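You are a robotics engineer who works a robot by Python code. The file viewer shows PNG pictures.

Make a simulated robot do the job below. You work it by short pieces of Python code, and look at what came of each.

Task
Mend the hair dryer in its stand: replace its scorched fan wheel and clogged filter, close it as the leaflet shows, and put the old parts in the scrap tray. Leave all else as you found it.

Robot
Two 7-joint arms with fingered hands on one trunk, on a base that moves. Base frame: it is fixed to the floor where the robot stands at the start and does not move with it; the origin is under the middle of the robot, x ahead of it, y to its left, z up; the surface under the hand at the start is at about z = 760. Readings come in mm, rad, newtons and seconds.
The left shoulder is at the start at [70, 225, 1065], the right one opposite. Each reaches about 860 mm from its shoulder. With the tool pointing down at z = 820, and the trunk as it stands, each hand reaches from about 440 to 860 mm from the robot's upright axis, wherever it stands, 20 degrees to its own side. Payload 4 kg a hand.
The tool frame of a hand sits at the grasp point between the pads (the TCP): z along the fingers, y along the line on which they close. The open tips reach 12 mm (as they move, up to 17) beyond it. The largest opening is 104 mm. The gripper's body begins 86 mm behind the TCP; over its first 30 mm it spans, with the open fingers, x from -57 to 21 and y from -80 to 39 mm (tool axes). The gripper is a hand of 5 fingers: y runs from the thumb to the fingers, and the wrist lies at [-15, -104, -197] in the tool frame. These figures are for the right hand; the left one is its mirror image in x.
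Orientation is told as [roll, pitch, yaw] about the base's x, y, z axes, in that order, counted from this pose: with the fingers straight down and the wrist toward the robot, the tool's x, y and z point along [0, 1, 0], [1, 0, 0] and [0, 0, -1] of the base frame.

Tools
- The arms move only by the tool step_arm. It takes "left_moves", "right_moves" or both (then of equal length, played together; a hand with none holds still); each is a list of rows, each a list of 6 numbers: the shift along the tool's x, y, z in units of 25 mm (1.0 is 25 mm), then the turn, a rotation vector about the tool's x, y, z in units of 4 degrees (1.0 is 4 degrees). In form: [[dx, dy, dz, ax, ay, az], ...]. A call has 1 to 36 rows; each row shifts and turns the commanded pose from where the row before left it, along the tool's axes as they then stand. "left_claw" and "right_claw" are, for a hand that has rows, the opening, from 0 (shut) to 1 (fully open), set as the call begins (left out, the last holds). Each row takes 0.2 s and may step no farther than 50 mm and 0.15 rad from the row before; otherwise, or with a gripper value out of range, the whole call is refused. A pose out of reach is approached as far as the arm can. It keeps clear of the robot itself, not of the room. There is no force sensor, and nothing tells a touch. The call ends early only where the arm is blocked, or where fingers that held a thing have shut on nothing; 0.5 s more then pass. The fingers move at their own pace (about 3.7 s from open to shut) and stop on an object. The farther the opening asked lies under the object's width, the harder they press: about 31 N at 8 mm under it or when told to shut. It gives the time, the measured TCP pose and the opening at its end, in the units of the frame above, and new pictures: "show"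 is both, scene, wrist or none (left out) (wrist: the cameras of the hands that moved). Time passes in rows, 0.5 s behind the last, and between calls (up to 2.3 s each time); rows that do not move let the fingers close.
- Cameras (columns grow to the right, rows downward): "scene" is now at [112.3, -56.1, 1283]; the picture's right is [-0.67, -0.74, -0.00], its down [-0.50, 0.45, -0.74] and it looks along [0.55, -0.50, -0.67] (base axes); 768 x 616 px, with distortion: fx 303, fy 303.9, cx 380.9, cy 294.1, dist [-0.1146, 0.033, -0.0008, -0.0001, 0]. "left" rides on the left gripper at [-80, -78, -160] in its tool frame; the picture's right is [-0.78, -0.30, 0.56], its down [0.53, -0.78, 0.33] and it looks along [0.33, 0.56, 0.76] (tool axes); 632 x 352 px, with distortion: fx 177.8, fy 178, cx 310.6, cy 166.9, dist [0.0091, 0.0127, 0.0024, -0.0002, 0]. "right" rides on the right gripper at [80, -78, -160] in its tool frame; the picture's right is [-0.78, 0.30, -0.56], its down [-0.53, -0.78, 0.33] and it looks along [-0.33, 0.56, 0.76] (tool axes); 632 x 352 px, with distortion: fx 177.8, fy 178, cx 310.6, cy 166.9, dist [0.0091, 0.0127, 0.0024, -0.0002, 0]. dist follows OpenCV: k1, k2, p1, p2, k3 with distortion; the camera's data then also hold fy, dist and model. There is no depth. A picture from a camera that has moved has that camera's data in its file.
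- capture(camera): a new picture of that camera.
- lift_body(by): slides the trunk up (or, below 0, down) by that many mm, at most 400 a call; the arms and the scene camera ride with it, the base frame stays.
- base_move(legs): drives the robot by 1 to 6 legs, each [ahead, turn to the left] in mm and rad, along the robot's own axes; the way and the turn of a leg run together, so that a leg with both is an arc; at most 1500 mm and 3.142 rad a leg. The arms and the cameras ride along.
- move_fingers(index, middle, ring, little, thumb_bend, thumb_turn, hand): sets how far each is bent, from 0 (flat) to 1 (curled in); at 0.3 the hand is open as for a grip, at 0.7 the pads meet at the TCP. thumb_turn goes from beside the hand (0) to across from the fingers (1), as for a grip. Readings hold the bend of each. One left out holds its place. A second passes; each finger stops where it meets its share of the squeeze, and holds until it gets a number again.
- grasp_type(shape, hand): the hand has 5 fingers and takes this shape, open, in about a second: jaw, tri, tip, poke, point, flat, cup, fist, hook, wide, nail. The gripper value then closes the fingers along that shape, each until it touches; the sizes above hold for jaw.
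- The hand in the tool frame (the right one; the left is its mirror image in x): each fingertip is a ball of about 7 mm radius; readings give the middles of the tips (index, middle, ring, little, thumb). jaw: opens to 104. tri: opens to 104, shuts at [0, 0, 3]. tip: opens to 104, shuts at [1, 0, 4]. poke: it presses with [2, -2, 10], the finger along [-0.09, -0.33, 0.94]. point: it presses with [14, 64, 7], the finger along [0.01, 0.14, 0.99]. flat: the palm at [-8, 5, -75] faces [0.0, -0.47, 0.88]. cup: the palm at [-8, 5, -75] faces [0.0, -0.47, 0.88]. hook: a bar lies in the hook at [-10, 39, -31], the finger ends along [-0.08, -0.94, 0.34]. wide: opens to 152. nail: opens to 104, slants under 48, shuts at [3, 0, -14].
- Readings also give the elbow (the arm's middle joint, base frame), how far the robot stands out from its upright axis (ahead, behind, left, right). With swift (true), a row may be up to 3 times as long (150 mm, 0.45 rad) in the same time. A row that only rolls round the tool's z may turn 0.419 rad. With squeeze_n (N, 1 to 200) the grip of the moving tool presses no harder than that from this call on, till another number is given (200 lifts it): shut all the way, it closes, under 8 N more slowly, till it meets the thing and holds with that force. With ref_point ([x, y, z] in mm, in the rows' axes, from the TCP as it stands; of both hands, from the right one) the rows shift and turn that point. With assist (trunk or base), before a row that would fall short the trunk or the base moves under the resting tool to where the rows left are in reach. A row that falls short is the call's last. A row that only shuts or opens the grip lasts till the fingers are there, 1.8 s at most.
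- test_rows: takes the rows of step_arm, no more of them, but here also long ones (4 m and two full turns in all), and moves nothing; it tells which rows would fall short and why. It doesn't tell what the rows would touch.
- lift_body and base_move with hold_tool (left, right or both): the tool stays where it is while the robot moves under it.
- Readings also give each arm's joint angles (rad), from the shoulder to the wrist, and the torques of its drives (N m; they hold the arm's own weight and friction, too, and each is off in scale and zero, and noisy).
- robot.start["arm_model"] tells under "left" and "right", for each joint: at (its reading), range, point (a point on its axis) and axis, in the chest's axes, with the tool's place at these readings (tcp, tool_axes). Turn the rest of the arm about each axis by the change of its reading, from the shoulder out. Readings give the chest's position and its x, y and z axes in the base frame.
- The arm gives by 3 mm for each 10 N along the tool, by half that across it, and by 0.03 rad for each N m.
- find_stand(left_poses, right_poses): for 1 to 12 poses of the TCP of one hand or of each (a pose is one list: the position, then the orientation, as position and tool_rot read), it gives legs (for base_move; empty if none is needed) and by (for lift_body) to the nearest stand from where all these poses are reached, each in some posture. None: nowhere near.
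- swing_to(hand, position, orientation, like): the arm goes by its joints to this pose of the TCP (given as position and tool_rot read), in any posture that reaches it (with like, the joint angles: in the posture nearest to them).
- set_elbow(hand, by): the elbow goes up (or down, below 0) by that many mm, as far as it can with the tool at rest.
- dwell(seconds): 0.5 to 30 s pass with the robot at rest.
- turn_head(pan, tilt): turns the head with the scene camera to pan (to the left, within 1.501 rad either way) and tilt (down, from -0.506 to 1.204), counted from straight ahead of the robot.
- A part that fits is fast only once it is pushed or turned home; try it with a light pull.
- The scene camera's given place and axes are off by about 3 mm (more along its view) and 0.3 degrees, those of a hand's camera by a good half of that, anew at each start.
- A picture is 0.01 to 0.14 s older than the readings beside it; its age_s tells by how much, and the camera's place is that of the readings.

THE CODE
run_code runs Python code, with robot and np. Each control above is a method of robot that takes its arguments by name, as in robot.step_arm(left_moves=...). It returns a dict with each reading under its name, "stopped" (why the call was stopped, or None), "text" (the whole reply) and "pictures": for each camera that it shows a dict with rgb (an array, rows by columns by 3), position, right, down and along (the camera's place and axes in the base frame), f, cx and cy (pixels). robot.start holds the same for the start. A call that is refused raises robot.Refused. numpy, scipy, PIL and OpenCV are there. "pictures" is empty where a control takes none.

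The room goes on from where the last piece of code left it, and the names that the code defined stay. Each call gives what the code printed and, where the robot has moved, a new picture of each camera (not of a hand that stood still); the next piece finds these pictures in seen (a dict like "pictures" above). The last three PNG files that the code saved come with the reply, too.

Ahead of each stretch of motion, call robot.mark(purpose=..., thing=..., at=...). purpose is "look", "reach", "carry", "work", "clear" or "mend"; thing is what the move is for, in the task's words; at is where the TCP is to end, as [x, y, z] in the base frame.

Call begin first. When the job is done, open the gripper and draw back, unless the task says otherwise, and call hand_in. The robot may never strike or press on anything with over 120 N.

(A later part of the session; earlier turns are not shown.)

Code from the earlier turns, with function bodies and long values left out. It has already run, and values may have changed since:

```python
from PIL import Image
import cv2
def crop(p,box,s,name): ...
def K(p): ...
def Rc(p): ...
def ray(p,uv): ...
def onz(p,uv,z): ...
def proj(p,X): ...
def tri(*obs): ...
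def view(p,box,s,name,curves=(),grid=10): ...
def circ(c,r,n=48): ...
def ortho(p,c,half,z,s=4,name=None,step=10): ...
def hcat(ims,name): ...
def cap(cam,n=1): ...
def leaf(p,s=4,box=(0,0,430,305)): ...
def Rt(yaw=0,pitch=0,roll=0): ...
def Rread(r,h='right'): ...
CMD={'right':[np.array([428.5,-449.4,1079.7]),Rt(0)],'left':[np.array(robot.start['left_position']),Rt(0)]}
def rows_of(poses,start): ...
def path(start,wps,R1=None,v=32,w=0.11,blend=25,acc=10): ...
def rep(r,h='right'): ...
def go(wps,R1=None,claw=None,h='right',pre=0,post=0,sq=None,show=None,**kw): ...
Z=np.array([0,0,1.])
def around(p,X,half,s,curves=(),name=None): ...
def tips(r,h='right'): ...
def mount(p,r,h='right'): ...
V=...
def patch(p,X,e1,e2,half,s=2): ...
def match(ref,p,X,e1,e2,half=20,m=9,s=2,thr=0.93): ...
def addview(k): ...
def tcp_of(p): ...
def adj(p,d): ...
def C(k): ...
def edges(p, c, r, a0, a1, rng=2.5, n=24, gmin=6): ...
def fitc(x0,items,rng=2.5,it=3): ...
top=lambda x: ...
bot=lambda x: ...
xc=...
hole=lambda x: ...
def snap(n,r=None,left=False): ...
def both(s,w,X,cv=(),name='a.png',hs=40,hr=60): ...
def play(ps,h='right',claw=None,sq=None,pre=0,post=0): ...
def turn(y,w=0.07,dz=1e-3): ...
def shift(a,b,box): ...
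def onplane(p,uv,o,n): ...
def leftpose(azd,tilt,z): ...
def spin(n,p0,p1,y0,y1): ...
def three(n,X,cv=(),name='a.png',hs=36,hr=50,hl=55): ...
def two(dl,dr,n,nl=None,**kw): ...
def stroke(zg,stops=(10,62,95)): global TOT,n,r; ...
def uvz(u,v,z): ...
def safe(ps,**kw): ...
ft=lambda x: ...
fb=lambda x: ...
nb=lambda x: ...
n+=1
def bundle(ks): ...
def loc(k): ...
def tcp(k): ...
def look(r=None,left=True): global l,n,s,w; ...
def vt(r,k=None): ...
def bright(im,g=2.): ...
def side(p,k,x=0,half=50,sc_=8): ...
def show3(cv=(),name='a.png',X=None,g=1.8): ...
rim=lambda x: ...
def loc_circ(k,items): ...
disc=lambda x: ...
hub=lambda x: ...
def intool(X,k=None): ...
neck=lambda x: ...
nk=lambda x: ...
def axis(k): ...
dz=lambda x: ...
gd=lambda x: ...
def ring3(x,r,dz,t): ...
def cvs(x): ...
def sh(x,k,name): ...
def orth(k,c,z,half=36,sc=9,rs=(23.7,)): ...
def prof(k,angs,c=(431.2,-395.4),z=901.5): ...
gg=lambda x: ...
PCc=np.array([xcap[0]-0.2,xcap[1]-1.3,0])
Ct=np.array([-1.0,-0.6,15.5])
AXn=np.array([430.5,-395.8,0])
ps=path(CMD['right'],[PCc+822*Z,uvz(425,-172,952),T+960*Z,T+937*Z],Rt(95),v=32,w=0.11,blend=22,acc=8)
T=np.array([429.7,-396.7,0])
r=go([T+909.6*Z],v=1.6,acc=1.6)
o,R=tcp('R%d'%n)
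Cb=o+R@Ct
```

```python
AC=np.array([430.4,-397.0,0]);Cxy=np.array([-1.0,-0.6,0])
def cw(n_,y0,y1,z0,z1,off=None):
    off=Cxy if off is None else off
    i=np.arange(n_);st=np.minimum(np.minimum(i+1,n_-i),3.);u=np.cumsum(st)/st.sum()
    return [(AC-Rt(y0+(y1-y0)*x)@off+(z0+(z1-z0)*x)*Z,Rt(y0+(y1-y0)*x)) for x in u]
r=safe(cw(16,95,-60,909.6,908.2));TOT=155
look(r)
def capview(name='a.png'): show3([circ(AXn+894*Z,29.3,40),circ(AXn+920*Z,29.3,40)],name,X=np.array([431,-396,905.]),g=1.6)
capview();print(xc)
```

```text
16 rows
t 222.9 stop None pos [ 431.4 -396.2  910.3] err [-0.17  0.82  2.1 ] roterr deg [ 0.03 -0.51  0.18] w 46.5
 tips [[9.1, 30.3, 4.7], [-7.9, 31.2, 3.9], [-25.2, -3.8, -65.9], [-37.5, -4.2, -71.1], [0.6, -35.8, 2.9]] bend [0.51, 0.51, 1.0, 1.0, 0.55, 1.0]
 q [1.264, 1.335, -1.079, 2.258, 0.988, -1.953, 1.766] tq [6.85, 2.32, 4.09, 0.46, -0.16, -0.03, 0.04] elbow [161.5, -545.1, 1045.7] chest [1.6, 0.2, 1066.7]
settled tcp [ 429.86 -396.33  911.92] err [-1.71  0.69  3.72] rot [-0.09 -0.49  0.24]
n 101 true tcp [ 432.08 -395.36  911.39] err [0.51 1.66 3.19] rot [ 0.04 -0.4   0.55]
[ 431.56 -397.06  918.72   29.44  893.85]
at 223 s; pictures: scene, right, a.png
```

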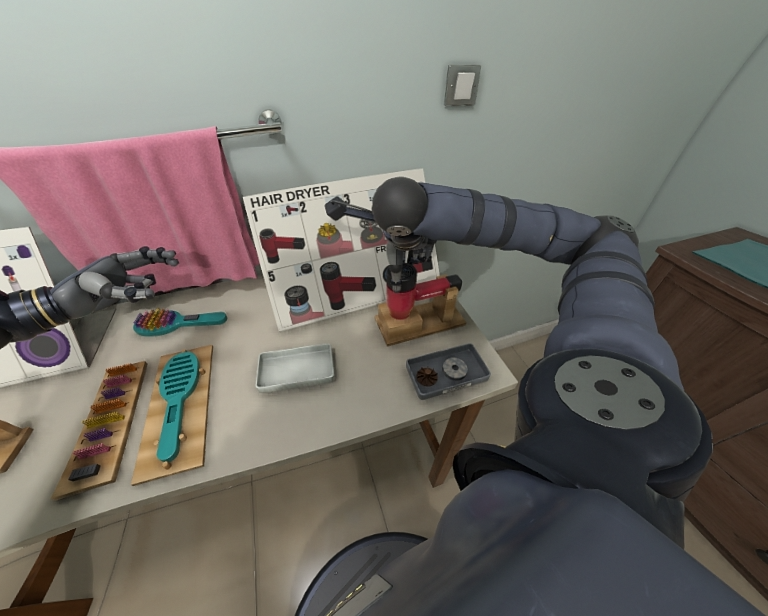

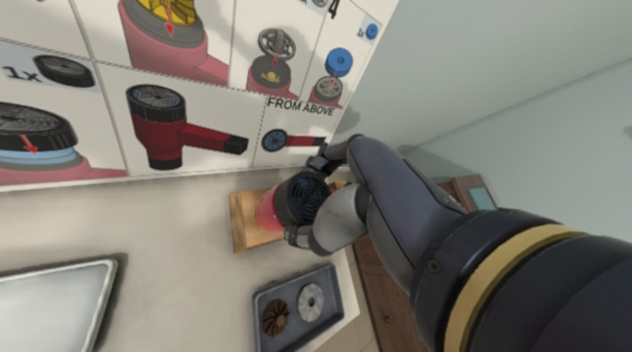

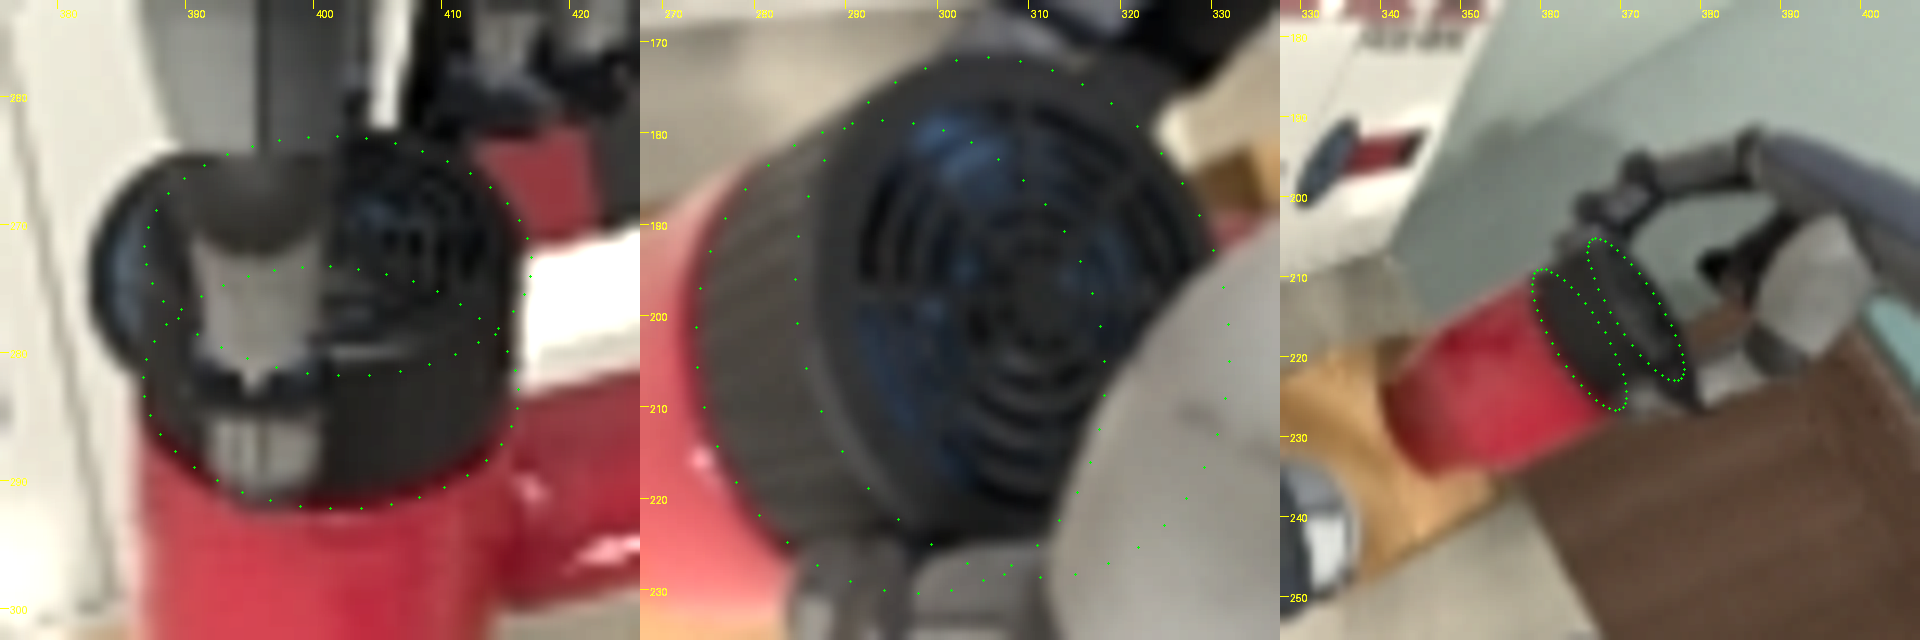

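```python
ks=['S1','S3','S22','S101']
hcat([bright(view(C(k),(378,255,428,305),9.6,None,[circ(*top(xc)),circ(*bot(xc))]),1.5) for k in ks],'a.png')
ks=['S25','S28','S30','S100']
hcat([bright(view(C(k),(378,255,428,305),9.6,None,[circ(*top(xc)),circ(*bot(xc))]),1.5) for k in ks],'b.png')
hcat([bright(view(C(k),(245,160,345,245),8,None),1.5) for k in ['R22','R101']],'c.png')
print(shift('R100','R101',(286,178,315,215)),shift('S96','S101',(378,318,470,345)),shift('S1','S101',(378,318,470,345)),shift('S1','S101',(250,175,420,215)))
```

```text
[-0.19 -0.08] [8.  2.6] [0.14 0.28] [-0.06  0.34]
at 223 s; pictures: a.png, b.png, c.png
```

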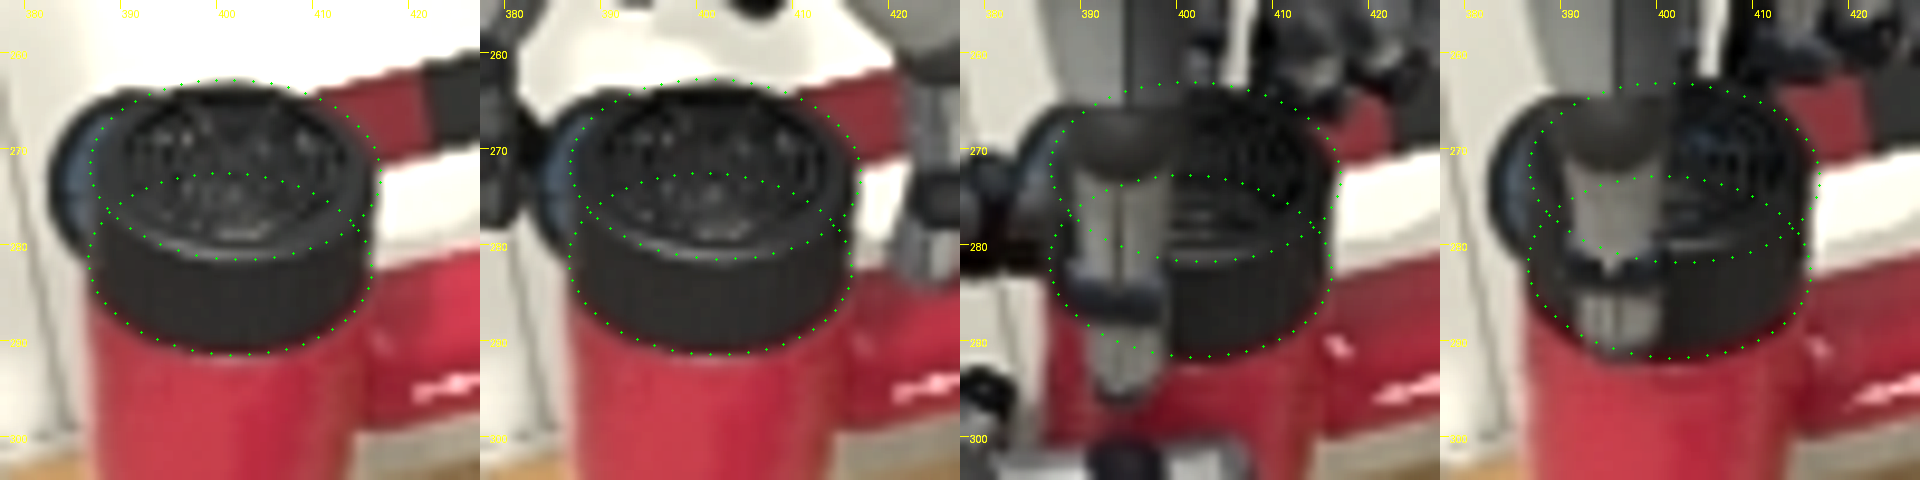

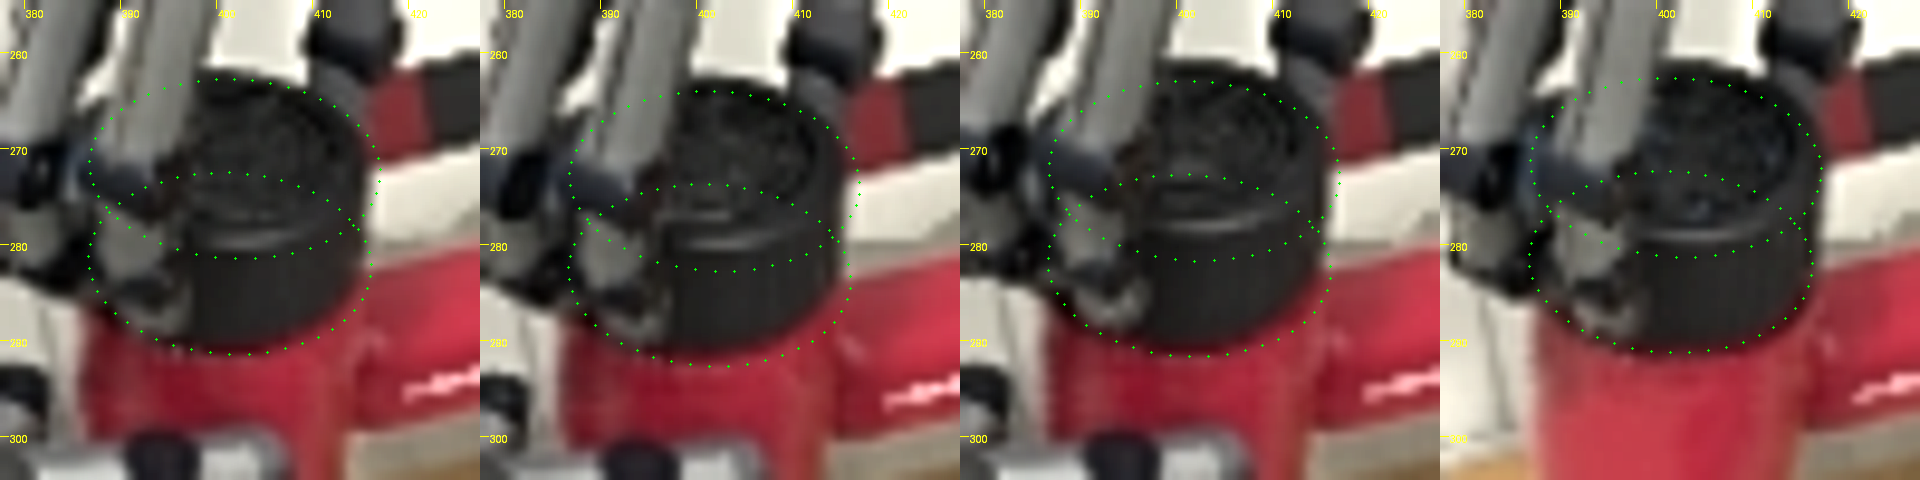

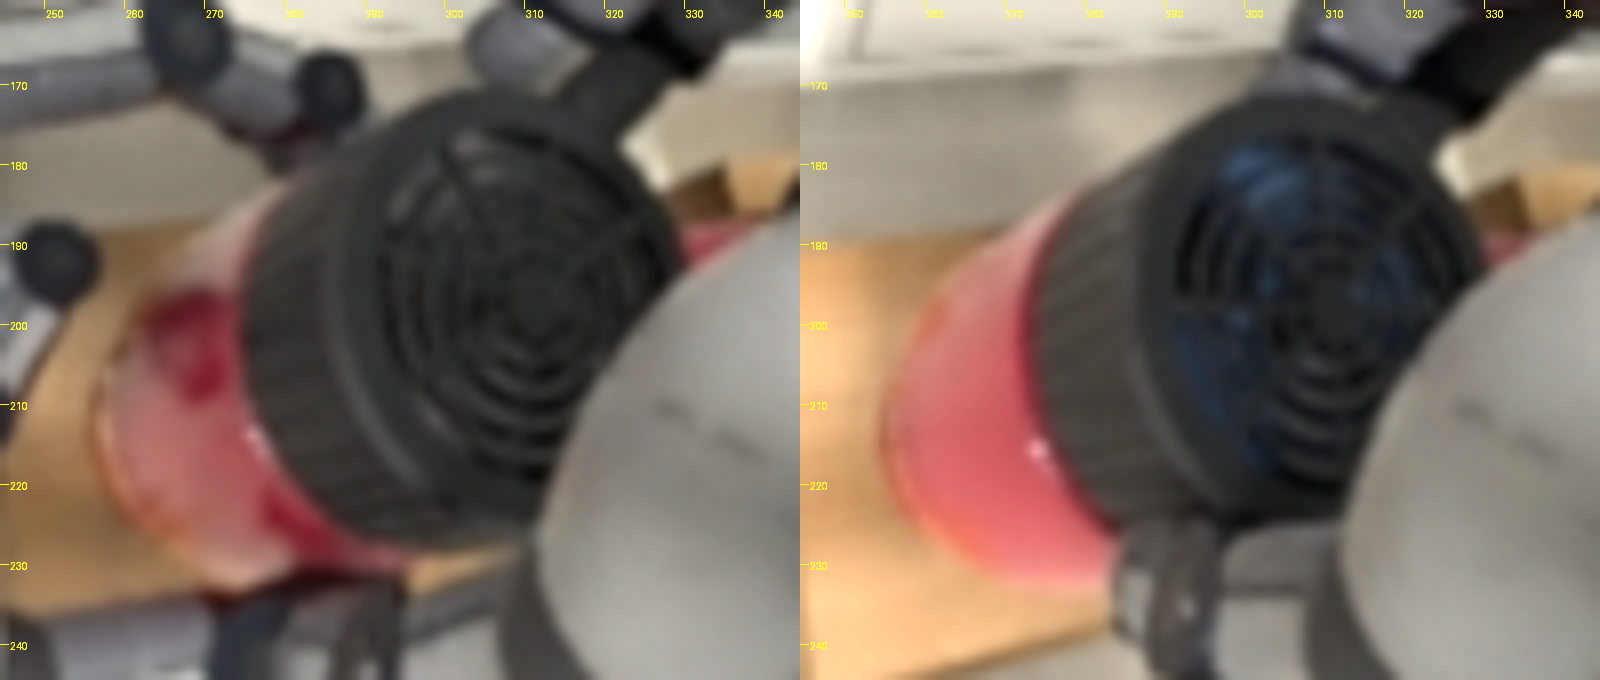

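```python
def back(zg):
    r=go(None,claw=0.66,post=1)
    r=safe(cw(13,-60,95,CMD['right'][0][2],zg))
    return go(None,claw=0.36,sq=25,post=1)
r=back(909.0)
look(r)
r=safe(cw(15,95,-60,908.4,906.6));TOT+=155
look(r)
def capS(ks,name='a.png'): hcat([bright(view(C(k),(378,255,428,305),9.6,None,[circ(*top(xc)),circ(*bot(xc))]),1.5) for k in ks],name)
capS(['S22','S101','S%d'%(n-1),'S%d'%n])
hcat([bright(view(C(k),(255,160,345,245),7,None),1.7) for k in ['R101','R%d'%(n-1),'R%d'%n]],'b.png')
```

```text
1 rows
t 224.4 stop None pos [ 430.4 -396.   908.3] err [-1.17  1.02  0.1 ] roterr deg [-0.06 -0.23  0.13] w 69.6
 tips [[7.3, 42.0, 4.8], [-8.1, 42.0, 4.1], [-25.8, -6.5, -55.6], [-36.6, -8.0, -64.1], [0.0, -43.3, 3.8]] bend [0.43, 0.43, 0.96, 0.98, 0.43, 0.99]
 q [1.262, 1.332, -1.082, 2.258, 0.986, -1.953, 1.768] tq [8.4, 3.59, 5.6, 0.1, -0.74, -0.22, 0.04] elbow [165.9, -537.9, 1048.1] chest [1.7, 0.5, 1066.7]
13 rows
t 227.4 stop None pos [ 428.7 -395.7  909.8] err [-0.65  0.79  0.8 ] roterr deg [0.23 0.02 0.51] w 69.5
 tips [[7.3, 42.0, 4.8], [-8.1, 42.0, 4.1], [-25.9, -7.5, -54.4], [-36.5, -8.9, -61.2], [0.0, -43.3, 3.8]] bend [0.43, 0.43, 0.95, 0.96, 0.43, 0.99]
 q [1.34, 1.379, -1.173, 1.609, 2.178, -1.634, -1.368] tq [8.8, 2.84, 6.34, 0.6, 0.62, 0.1, 0.08] elbow [152.4, -545.5, 1053.3] chest [0.8, -0.5, 1065.0]
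1 rows
t 228.7 stop None pos [ 428.7 -396.1  909.5] err [-0.65  0.39  0.5 ] roterr deg [0.11 0.01 0.34] w 46.7
 tips [[8.8, 30.3, 3.8], [-7.6, 32.9, 3.7], [-25.1, -6.7, -61.0], [-36.3, -8.0, -67.2], [0.1, -33.2, 3.2]] bend [0.51, 0.5, 0.99, 1.0, 0.55, 1.0]
 q [1.34, 1.379, -1.173, 1.611, 2.176, -1.632, -1.365] tq [9.51, 3.02, 6.46, 0.75, 0.76, 0.18, 0.05] elbow [152.4, -545.5, 1053.3] chest [0.7, -0.7, 1065.0]
settled tcp [ 430.24 -393.71  910.62] err [0.89 2.78 1.62] rot [ 0.21 -0.01  0.28]
R102 few 4
n 102 true tcp [ 430.24 -393.71  910.62] err [0.89 2.78 1.62] rot [ 0.21 -0.01  0.28]
15 rows
t 232.1 stop None pos [ 432.  -395.8  907. ] err [0.43 1.22 0.4 ] roterr deg [ 0.08 -0.02  0.24] w 45.6
 tips [[8.8, 30.3, 3.8], [-7.6, 32.9, 3.7], [-25.3, -3.8, -65.2], [-37.8, -5.7, -70.9], [0.8, -34.7, 2.9]] bend [0.51, 0.5, 1.0, 1.0, 0.55, 1.0]
 q [1.285, 1.337, -1.107, 2.257, 0.993, -1.946, 1.77] tq [8.79, 2.63, 5.24, 0.27, -0.19, -0.03, 0.03] elbow [164.1, -541.6, 1043.8] chest [0.8, -0.7, 1065.2]
settled tcp [ 431.44 -397.05  908.84] err [-0.13 -0.03  2.24] rot [ 0.07 -0.21  0.21]
n 103 true tcp [ 432.15 -395.52  909.19] err [0.58 1.5  2.59] rot [0.07 0.   0.98]
at 232 s; pictures: scene, right, a.png, b.png
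```

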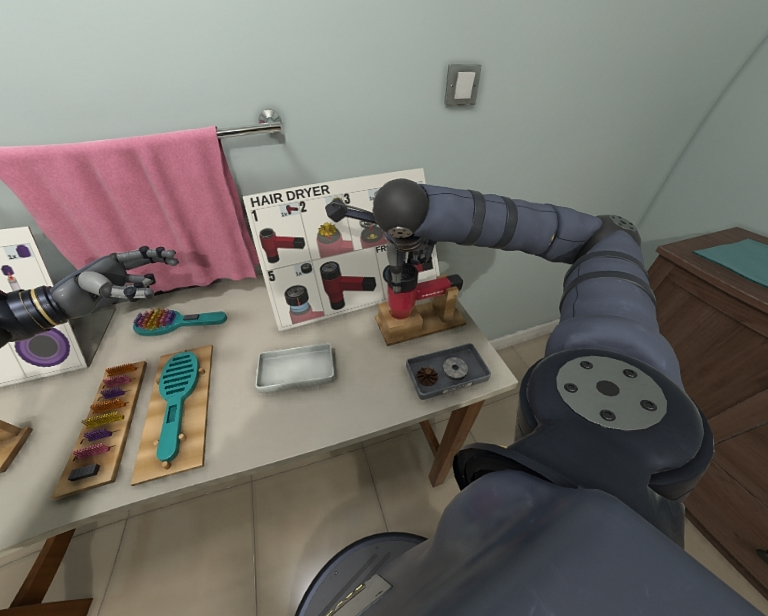

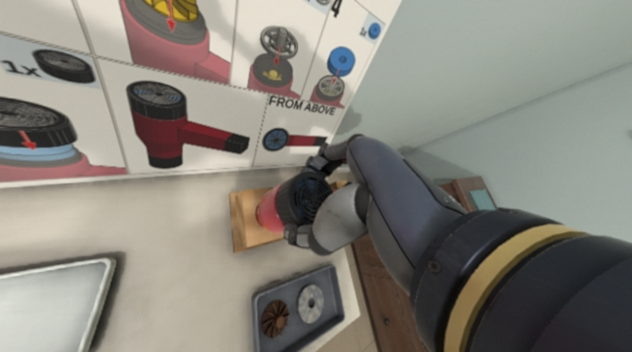

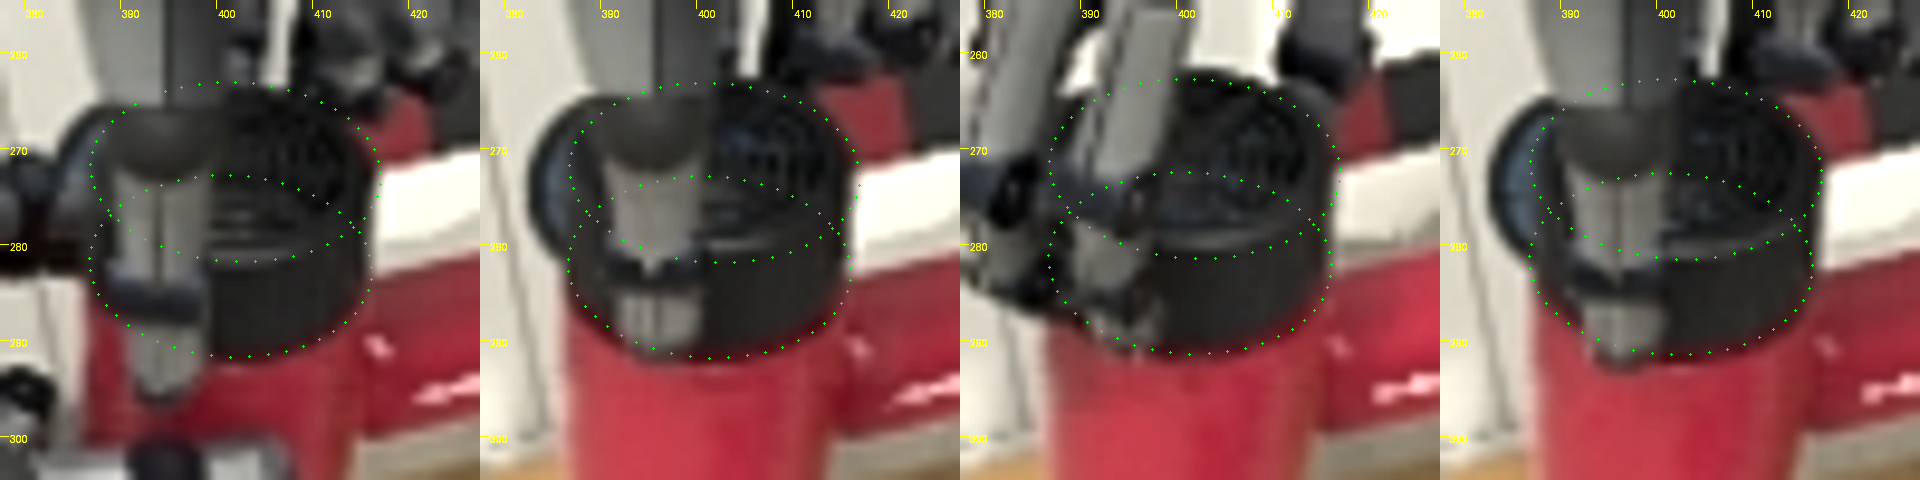

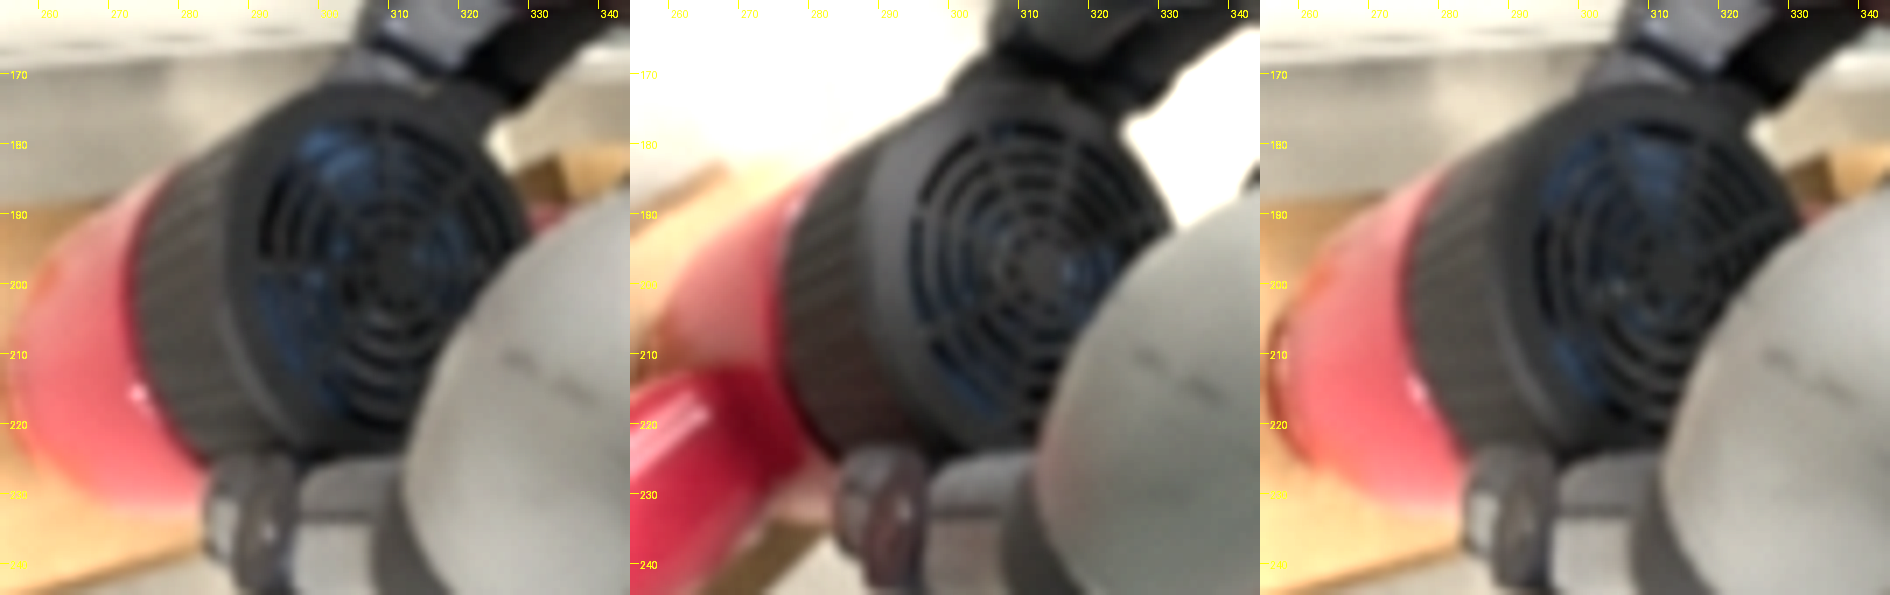

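```python
Cxy=np.array([-0.4,-0.5,0]);AC=np.array([430.4,-396.8,0])
r=back(908.0)
r=safe(cw(10,95,0,907.3,906.2));TOT+=95
look(r)
if abs(r['right_joint torques'][6])<0.15:
    r=safe(cw(8,0,-60,906.2,905.4));TOT+=60
    look(r)
print(TOT)
capS(['S22','S103','S%d'%(n-1),'S%d'%n])
hcat([bright(view(C(k),(255,160,345,245),7,None),1.7) for k in ['R103','R%d'%(n-1),'R%d'%n]],'b.png')
print(shift('S1','S%d'%n,(378,318,470,345)),shift('S1','S%d'%n,(250,190,360,215)))
```

```text
1 rows
t 233.6 stop None pos [ 430.7 -395.8  908.2] err [-0.87  1.22  1.6 ] roterr deg [0.02 0.08 0.24] w 69.8
 tips [[8.9, 40.6, 4.4], [-8.6, 42.4, 4.1], [-25.1, -6.8, -57.8], [-36.7, -8.6, -63.9], [-0.4, -43.4, 2.8]] bend [0.44, 0.43, 0.96, 0.98, 0.43, 0.99]
 q [1.286, 1.335, -1.107, 2.257, 0.995, -1.95, 1.77] tq [8.34, 3.35, 5.26, -0.11, -0.71, -0.18, 0.06] elbow [164.1, -541.6, 1043.8] chest [0.7, -0.5, 1065.2]
13 rows
t 236.6 stop None pos [ 429.7 -393.6  909.8] err [-0.26  2.74  1.8 ] roterr deg [ 0.19 -0.21  0.51] w 69.8
 tips [[8.9, 40.6, 4.4], [-8.6, 42.4, 4.1], [-25.0, -7.0, -55.9], [-35.8, -7.7, -61.7], [-0.4, -43.4, 2.8]] bend [0.44, 0.43, 0.95, 0.96, 0.43, 0.99]
 q [1.251, 1.372, -1.077, 1.613, 2.161, -1.639, -1.363] tq [9.07, 3.53, 6.45, 0.56, 0.75, 0.01, 0.04] elbow [152.8, -543.9, 1051.7] chest [-0.5, -0.8, 1067.9]
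1 rows
t 237.9 stop None pos [ 429.3 -393.8  909.5] err [-0.66  2.54  1.5 ] roterr deg [ 0.07 -0.11  0.23] w 47.6
 tips [[9.6, 31.0, 4.8], [-8.5, 31.9, 4.1], [-24.5, -7.2, -61.8], [-36.2, -7.0, -67.7], [0.4, -34.9, 3.0]] bend [0.52, 0.51, 0.99, 1.0, 0.51, 1.0]
 q [1.251, 1.372, -1.077, 1.614, 2.157, -1.637, -1.36] tq [9.96, 3.47, 6.38, 0.94, 0.82, 0.19, 0.07] elbow [152.8, -543.9, 1051.7] chest [-0.8, -0.9, 1067.9]
10 rows
t 240.3 stop None pos [ 431.3 -395.5  907.8] err [0.4 0.9 1.6] roterr deg [-0.06 -0.06  0.11] w 46.2
 tips [[8.1, 31.1, 3.7], [-8.5, 31.9, 4.1], [-25.4, -4.5, -66.4], [-36.7, -4.6, -70.5], [0.4, -34.9, 3.0]] bend [0.52, 0.51, 1.0, 1.0, 0.54, 1.0]
 q [1.215, 1.695, -1.096, 2.229, 1.318, -1.093, 0.623] tq [4.52, 3.94, 6.33, -0.64, -0.33, 0.39, 0.06] elbow [55.6, -555.4, 1077.5] chest [0.6, -1.3, 1064.1]
settled tcp [ 431.91 -394.78  906.84] err [1.01 1.62 0.64] rot [ 0.08 -0.26  0.2 ]
n 104 true tcp [ 431.65 -394.83  908.16] err [0.75 1.57 1.96] rot [ 0.06 -0.23  0.34]
8 rows
t 242.2 stop None pos [ 430.8 -396.7  906.6] err [-0.2   0.33  1.2 ] roterr deg [-0.18 -0.37  0.07] w 46.2
 tips [[8.1, 31.1, 3.7], [-8.5, 31.9, 4.1], [-25.4, -4.5, -66.4], [-36.7, -4.6, -70.5], [0.4, -34.9, 3.0]] bend [0.51, 0.51, 1.0, 1.0, 0.54, 1.0]
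 q [1.286, 1.339, -1.112, 2.262, 0.988, -1.946, 1.778] tq [7.63, 1.95, 4.86, 1.08, -0.35, -0.18, 0.08] elbow [163.7, -542.3, 1046.7] chest [0.9, -1.6, 1064.6]
settled tcp [ 430.61 -397.41  907.35] err [-0.38 -0.37  1.95] rot [-0.12 -0.51  0.07]
n 105 true tcp [ 431.28 -395.36  907.86] err [0.28 1.67 2.46] rot [-0.   -0.32  0.34]
465
[0.19 0.04] [-0.11 -0.15]
at 242 s; pictures: scene, a.png, b.png
```

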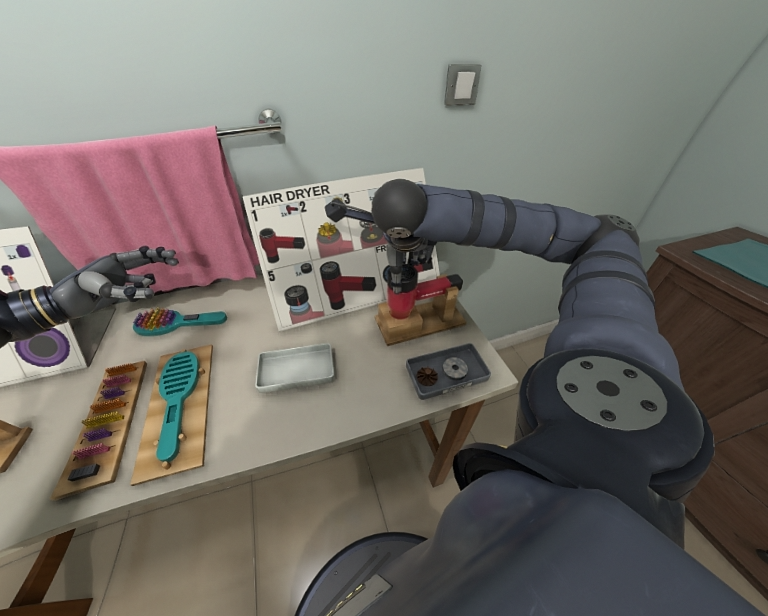

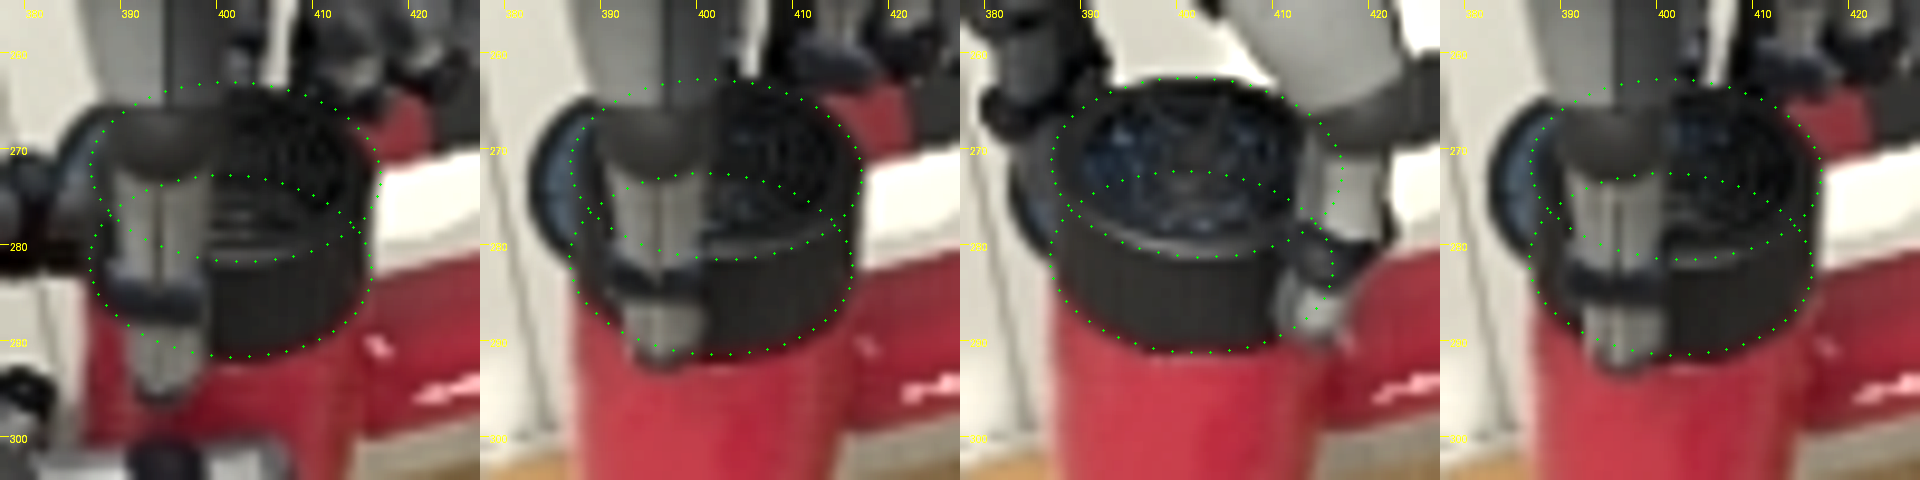

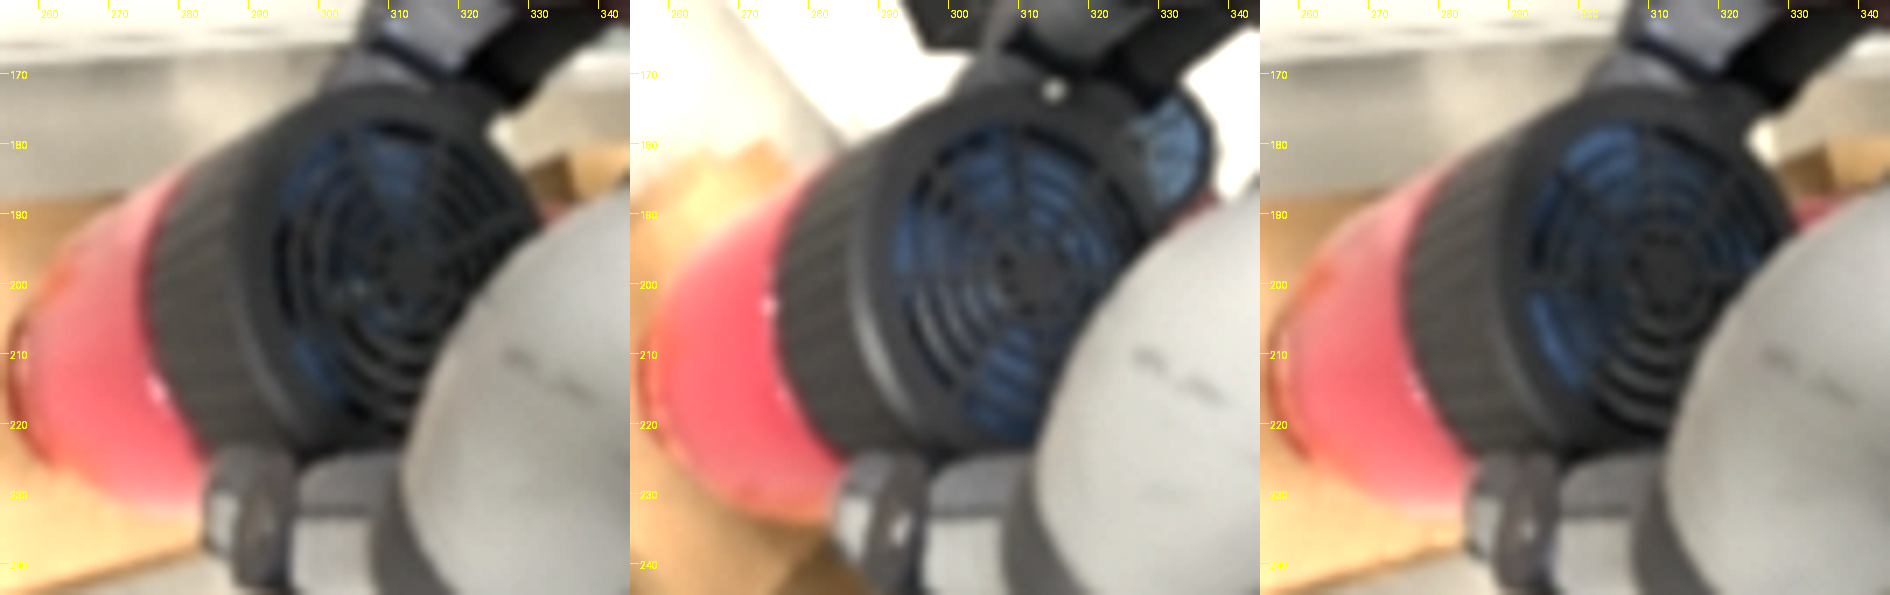

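```python
r=back(907.5)
yw_=95;z_=906.8
for dy,nr in [(52,7),(14,3),(10,2),(10,2),(10,2),(12,3)]:
    r=safe(cw(nr,yw_,yw_-dy,z_,z_-dy/120));yw_-=dy;z_-=dy/120;TOT+=dy
    if r['right_joint torques'][6]>0.16 or r['stopped']:break
look(r);print(TOT,yw_)
capS(['S4','S12','S105','S%d'%n])
hcat([bright(view(C(k),(255,160,345,245),7,None),1.7) for k in ['R4','R12','R%d'%n]],'b.png')
print(shift('S1','S%d'%n,(378,318,470,345)),shift('S1','S%d'%n,(250,190,360,215)),shift('S1','S%d'%n,(435,272,467,295)))
```

```text
1 rows
t 243.9 stop None pos [ 429.1 -395.8  907. ] err [-1.9   1.23  1.6 ] roterr deg [ 0.07 -0.23  0.18] w 70.1
 tips [[8.9, 40.5, 3.9], [-9.4, 42.2, 4.9], [-24.9, -6.7, -57.4], [-36.8, -7.9, -62.3], [0.6, -42.3, 3.0]] bend [0.44, 0.43, 0.96, 0.97, 0.42, 0.99]
 q [1.285, 1.339, -1.112, 2.262, 0.991, -1.944, 1.777] tq [8.37, 3.28, 5.04, -0.25, -0.68, -0.21, 0.04] elbow [163.7, -542.3, 1046.7] chest [0.6, -1.3, 1064.6]
13 rows
t 246.9 stop None pos [ 427.8 -395.1  909. ] err [-2.16  1.24  1.5 ] roterr deg [ 0.24 -0.09  0.34] w 70.1
 tips [[8.9, 40.5, 3.9], [-9.4, 42.2, 4.9], [-24.5, -6.8, -55.5], [-37.0, -10.0, -61.8], [0.6, -42.3, 3.0]] bend [0.44, 0.43, 0.95, 0.96, 0.42, 0.99]
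 q [1.29, 1.372, -1.11, 1.609, 2.166, -1.642, -1.361] tq [9.91, 3.3, 6.36, 0.43, 0.59, -0.01, 0.05] elbow [151.7, -546.4, 1051.0] chest [0.6, -1.5, 1064.4]
1 rows
t 248.2 stop None pos [ 427.8 -395.2  908.6] err [-2.16  1.14  1.1 ] roterr deg [-0.05 -0.12  0.17] w 47.9
 tips [[8.6, 31.1, 3.3], [-9.9, 32.7, 3.0], [-25.4, -6.9, -60.4], [-35.5, -7.0, -66.8], [-0.8, -34.9, 3.4]] bend [0.52, 0.51, 0.99, 1.0, 0.52, 1.0]
 q [1.29, 1.374, -1.11, 1.611, 2.164, -1.641, -1.358] tq [10.0, 3.04, 6.37, 0.66, 0.84, 0.16, 0.11] elbow [151.7, -546.4, 1051.0] chest [0.7, -1.4, 1064.4]
7 rows
t 250.1 stop None pos [ 431.4 -393.8  909.1] err [0.91 2.37 2.73] roterr deg [0.33 0.15 0.37] w 46.0
 tips [[9.5, 31.0, 3.6], [-7.7, 31.9, 3.5], [-25.5, -3.6, -66.4], [-36.9, -5.2, -70.4], [-1.1, -34.3, 2.6]] bend [0.52, 0.51, 1.0, 1.0, 0.56, 1.0]
 q [1.208, 1.649, -1.1, 1.957, 1.937, -1.082, -0.499] tq [5.28, 5.16, 6.29, -0.25, 0.25, 0.29, 0.02] elbow [67.8, -552.0, 1076.9] chest [0.6, -1.3, 1064.4]
3 rows
t 251.0 stop None pos [ 431.6 -394.   908.9] err [0.96 2.21 2.65] roterr deg [-0.05 -0.03  0.62] w 45.9
 tips [[8.8, 30.8, 3.6], [-7.7, 31.9, 3.5], [-25.5, -3.6, -66.4], [-36.9, -5.2, -70.4], [-2.5, -35.2, 3.6]] bend [0.52, 0.51, 1.0, 1.0, 0.58, 1.0]
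 q [1.187, 1.693, -1.084, 2.056, 1.758, -1.004, -0.164] tq [4.21, 5.88, 5.51, -0.39, 0.11, 0.35, 0.15] elbow [50.1, -553.0, 1083.6] chest [0.7, -1.3, 1064.4]
2 rows
t 251.8 stop None pos [ 431.6 -394.2  908.8] err [0.86 2.06 2.63] roterr deg [ 0.22 -0.29  0.48] w 45.7
 tips [[9.5, 31.1, 4.2], [-8.3, 32.7, 4.3], [-25.5, -3.6, -66.4], [-36.9, -5.2, -70.4], [-1.3, -34.6, 3.3]] bend [0.52, 0.51, 1.0, 1.0, 0.58, 1.0]
 q [1.171, 1.716, -1.072, 2.124, 1.609, -0.979, 0.106] tq [3.62, 5.58, 5.84, 0.01, 0.21, 0.3, 0.26] elbow [47.1, -555.5, 1082.8] chest [1.0, -1.4, 1064.4]
settled tcp [ 432.29 -394.95  909.64] err [1.55 1.31 3.47] rot [ 0.3  -0.34  0.38]
n 106 true tcp [ 431.71 -394.01  909.12] err [0.97 2.25 2.95] rot [ 0.23 -0.16  0.85]
541 19
[ 0.18 -0.08] [ 0.06 -0.19] [0.12 0.08]
at 252 s; pictures: scene, right, a.png, b.png
```

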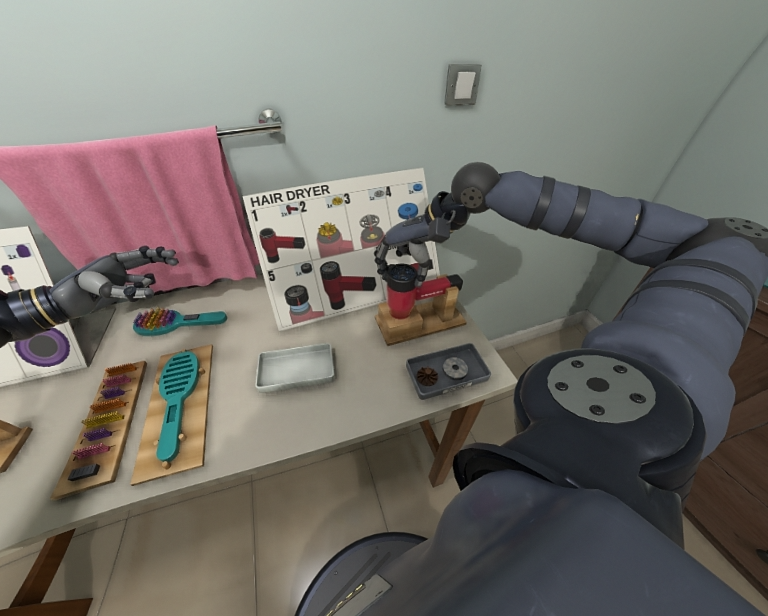

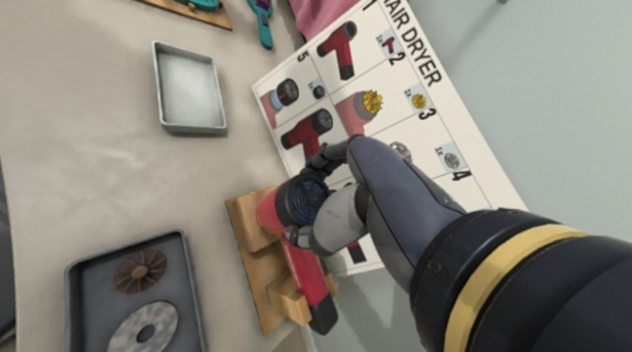

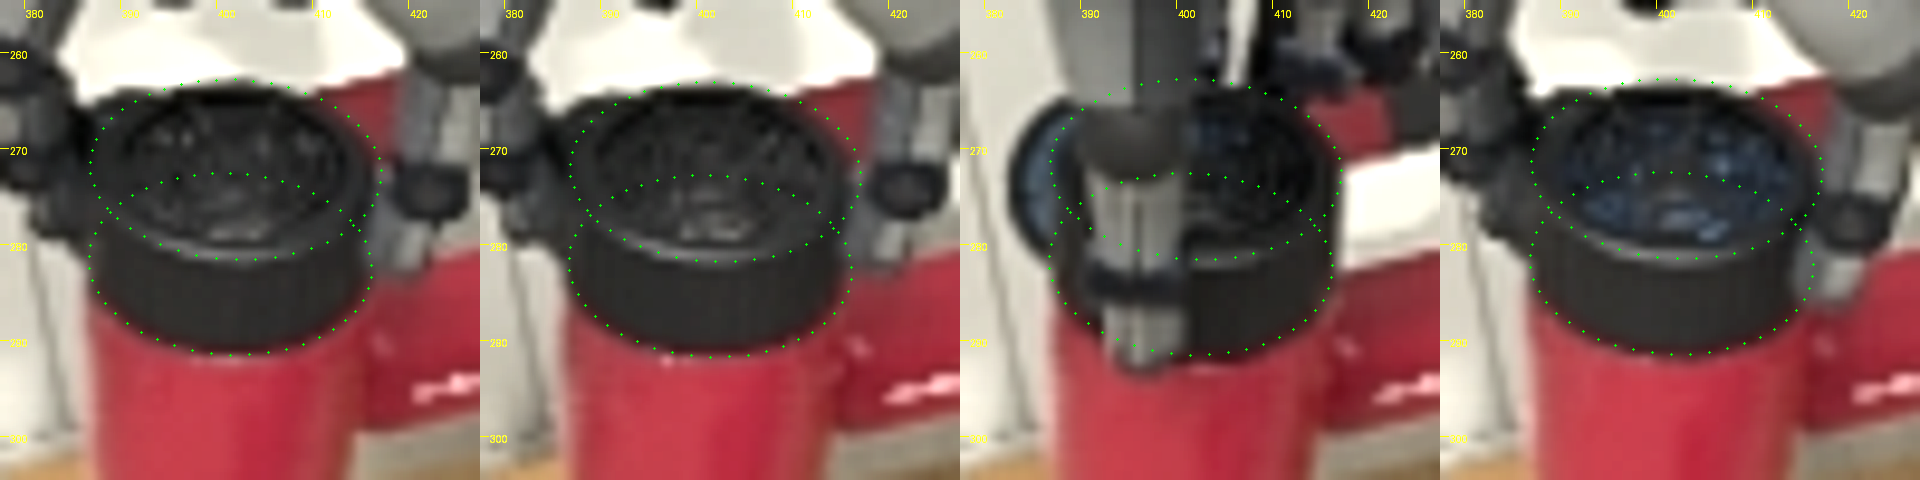

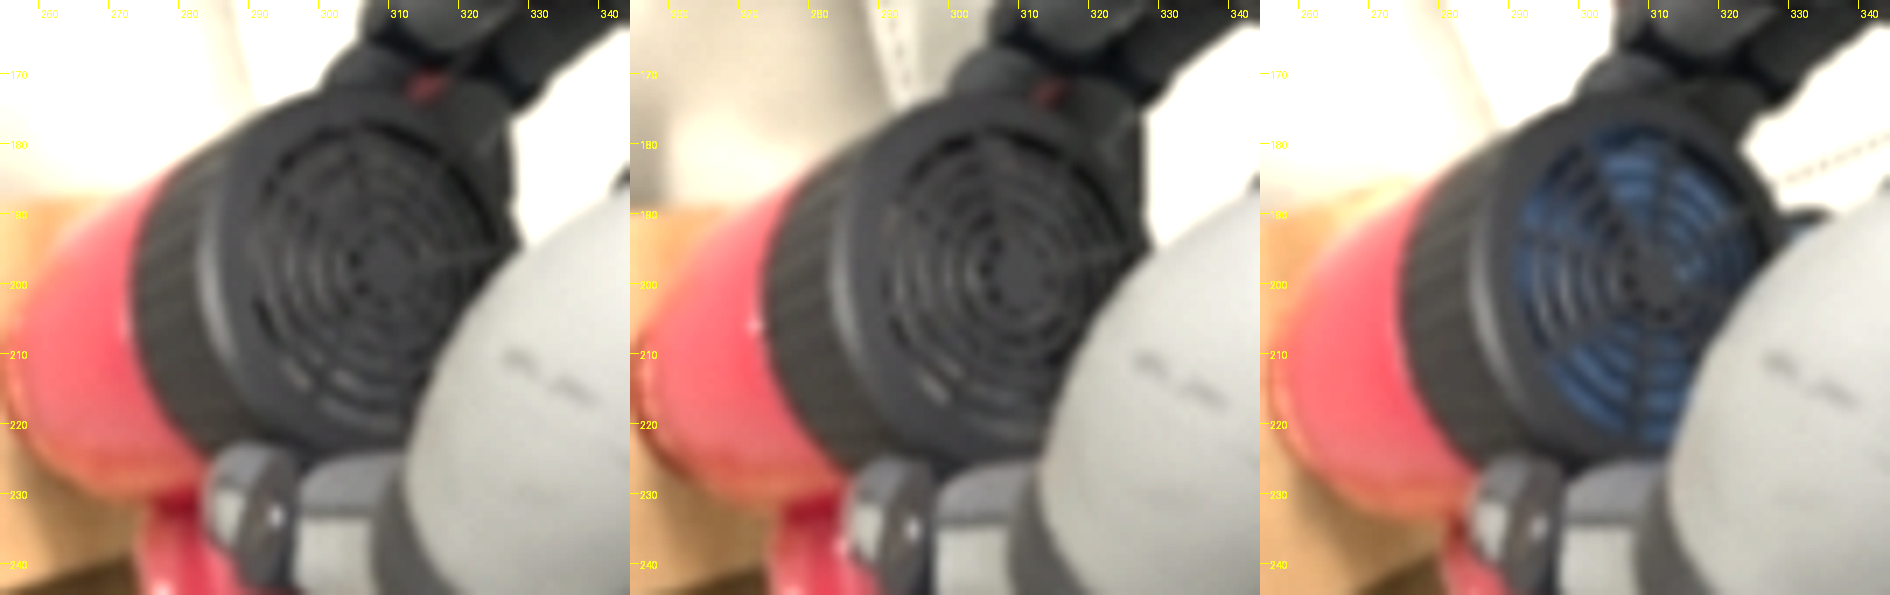

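```python
r=safe(cw(3,yw_,yw_-8,z_,z_));yw_-=8;TOT+=8
look(r);print(TOT,yw_)
capS(['S4','S12','S%d'%(n-1),'S%d'%n])
hcat([bright(view(C(k),(255,160,345,245),7,None),1.7) for k in ['R4','R%d'%(n-1),'R%d'%n]],'b.png')
print(shift('S1','S%d'%n,(378,318,470,345)),shift('S1','S%d'%n,(250,190,360,215)),shift('S1','S%d'%n,(435,272,467,295)))
def spoke(k,z=919.5):
    p=C(k);best=None
    th=np.radians(np.arange(0,360,2.));rr=np.arange(9,21,.5)
    P_=np.array([[430.7+r_*np.cos(t),-395.7+r_*np.sin(t),z] for t in th for r_ in rr])
    uv=proj(p,P_).astype(np.float32);v=cv2.remap(p['rgb'].astype(np.float32),uv[None,:,0],uv[None,:,1],cv2.INTER_CUBIC)[0].reshape(len(th),len(rr),3).mean(1)
    return th,v
hcat([orth(k,(430.7,-395.7),919.5,rs=(29,)) for k in ['R4','R%d'%(n-1),'R%d'%n]],'c.png');bright(Image.open('c.png'),1.5).save('c.png')
```

```text
3 rows
t 252.9 stop None pos [ 431.7 -394.3  907.6] err [0.89 2.01 1.43] roterr deg [ 0.02 -0.4   1.09] w 44.7
 tips [[9.5, 31.1, 4.2], [-8.3, 32.7, 4.3], [-25.5, -3.6, -66.4], [-36.9, -5.2, -70.4], [-5.5, -34.0, 2.7]] bend [0.52, 0.5, 1.0, 1.0, 0.58, 1.0]
 q [1.239, 1.709, -1.129, 2.168, 1.484, -1.012, 0.311] tq [3.62, 4.96, 4.44, -0.98, 0.11, -0.3, 0.47] elbow [48.3, -554.3, 1084.2] chest [0.7, -1.1, 1064.5]
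settled tcp [ 432.13 -394.11  909.37] err [1.32 2.2  3.21] rot [ 0.16 -0.4   1.18]
n 107 true tcp [ 432.45 -393.85  909.23] err [1.64 2.46 3.06] rot [ 0.14 -0.42  1.17]
549 11
[ 0.28 -0.05] [ 0.22 -0.11] [0.2  0.13]
at 253 s; pictures: scene, right, a.png, b.png, c.png
```

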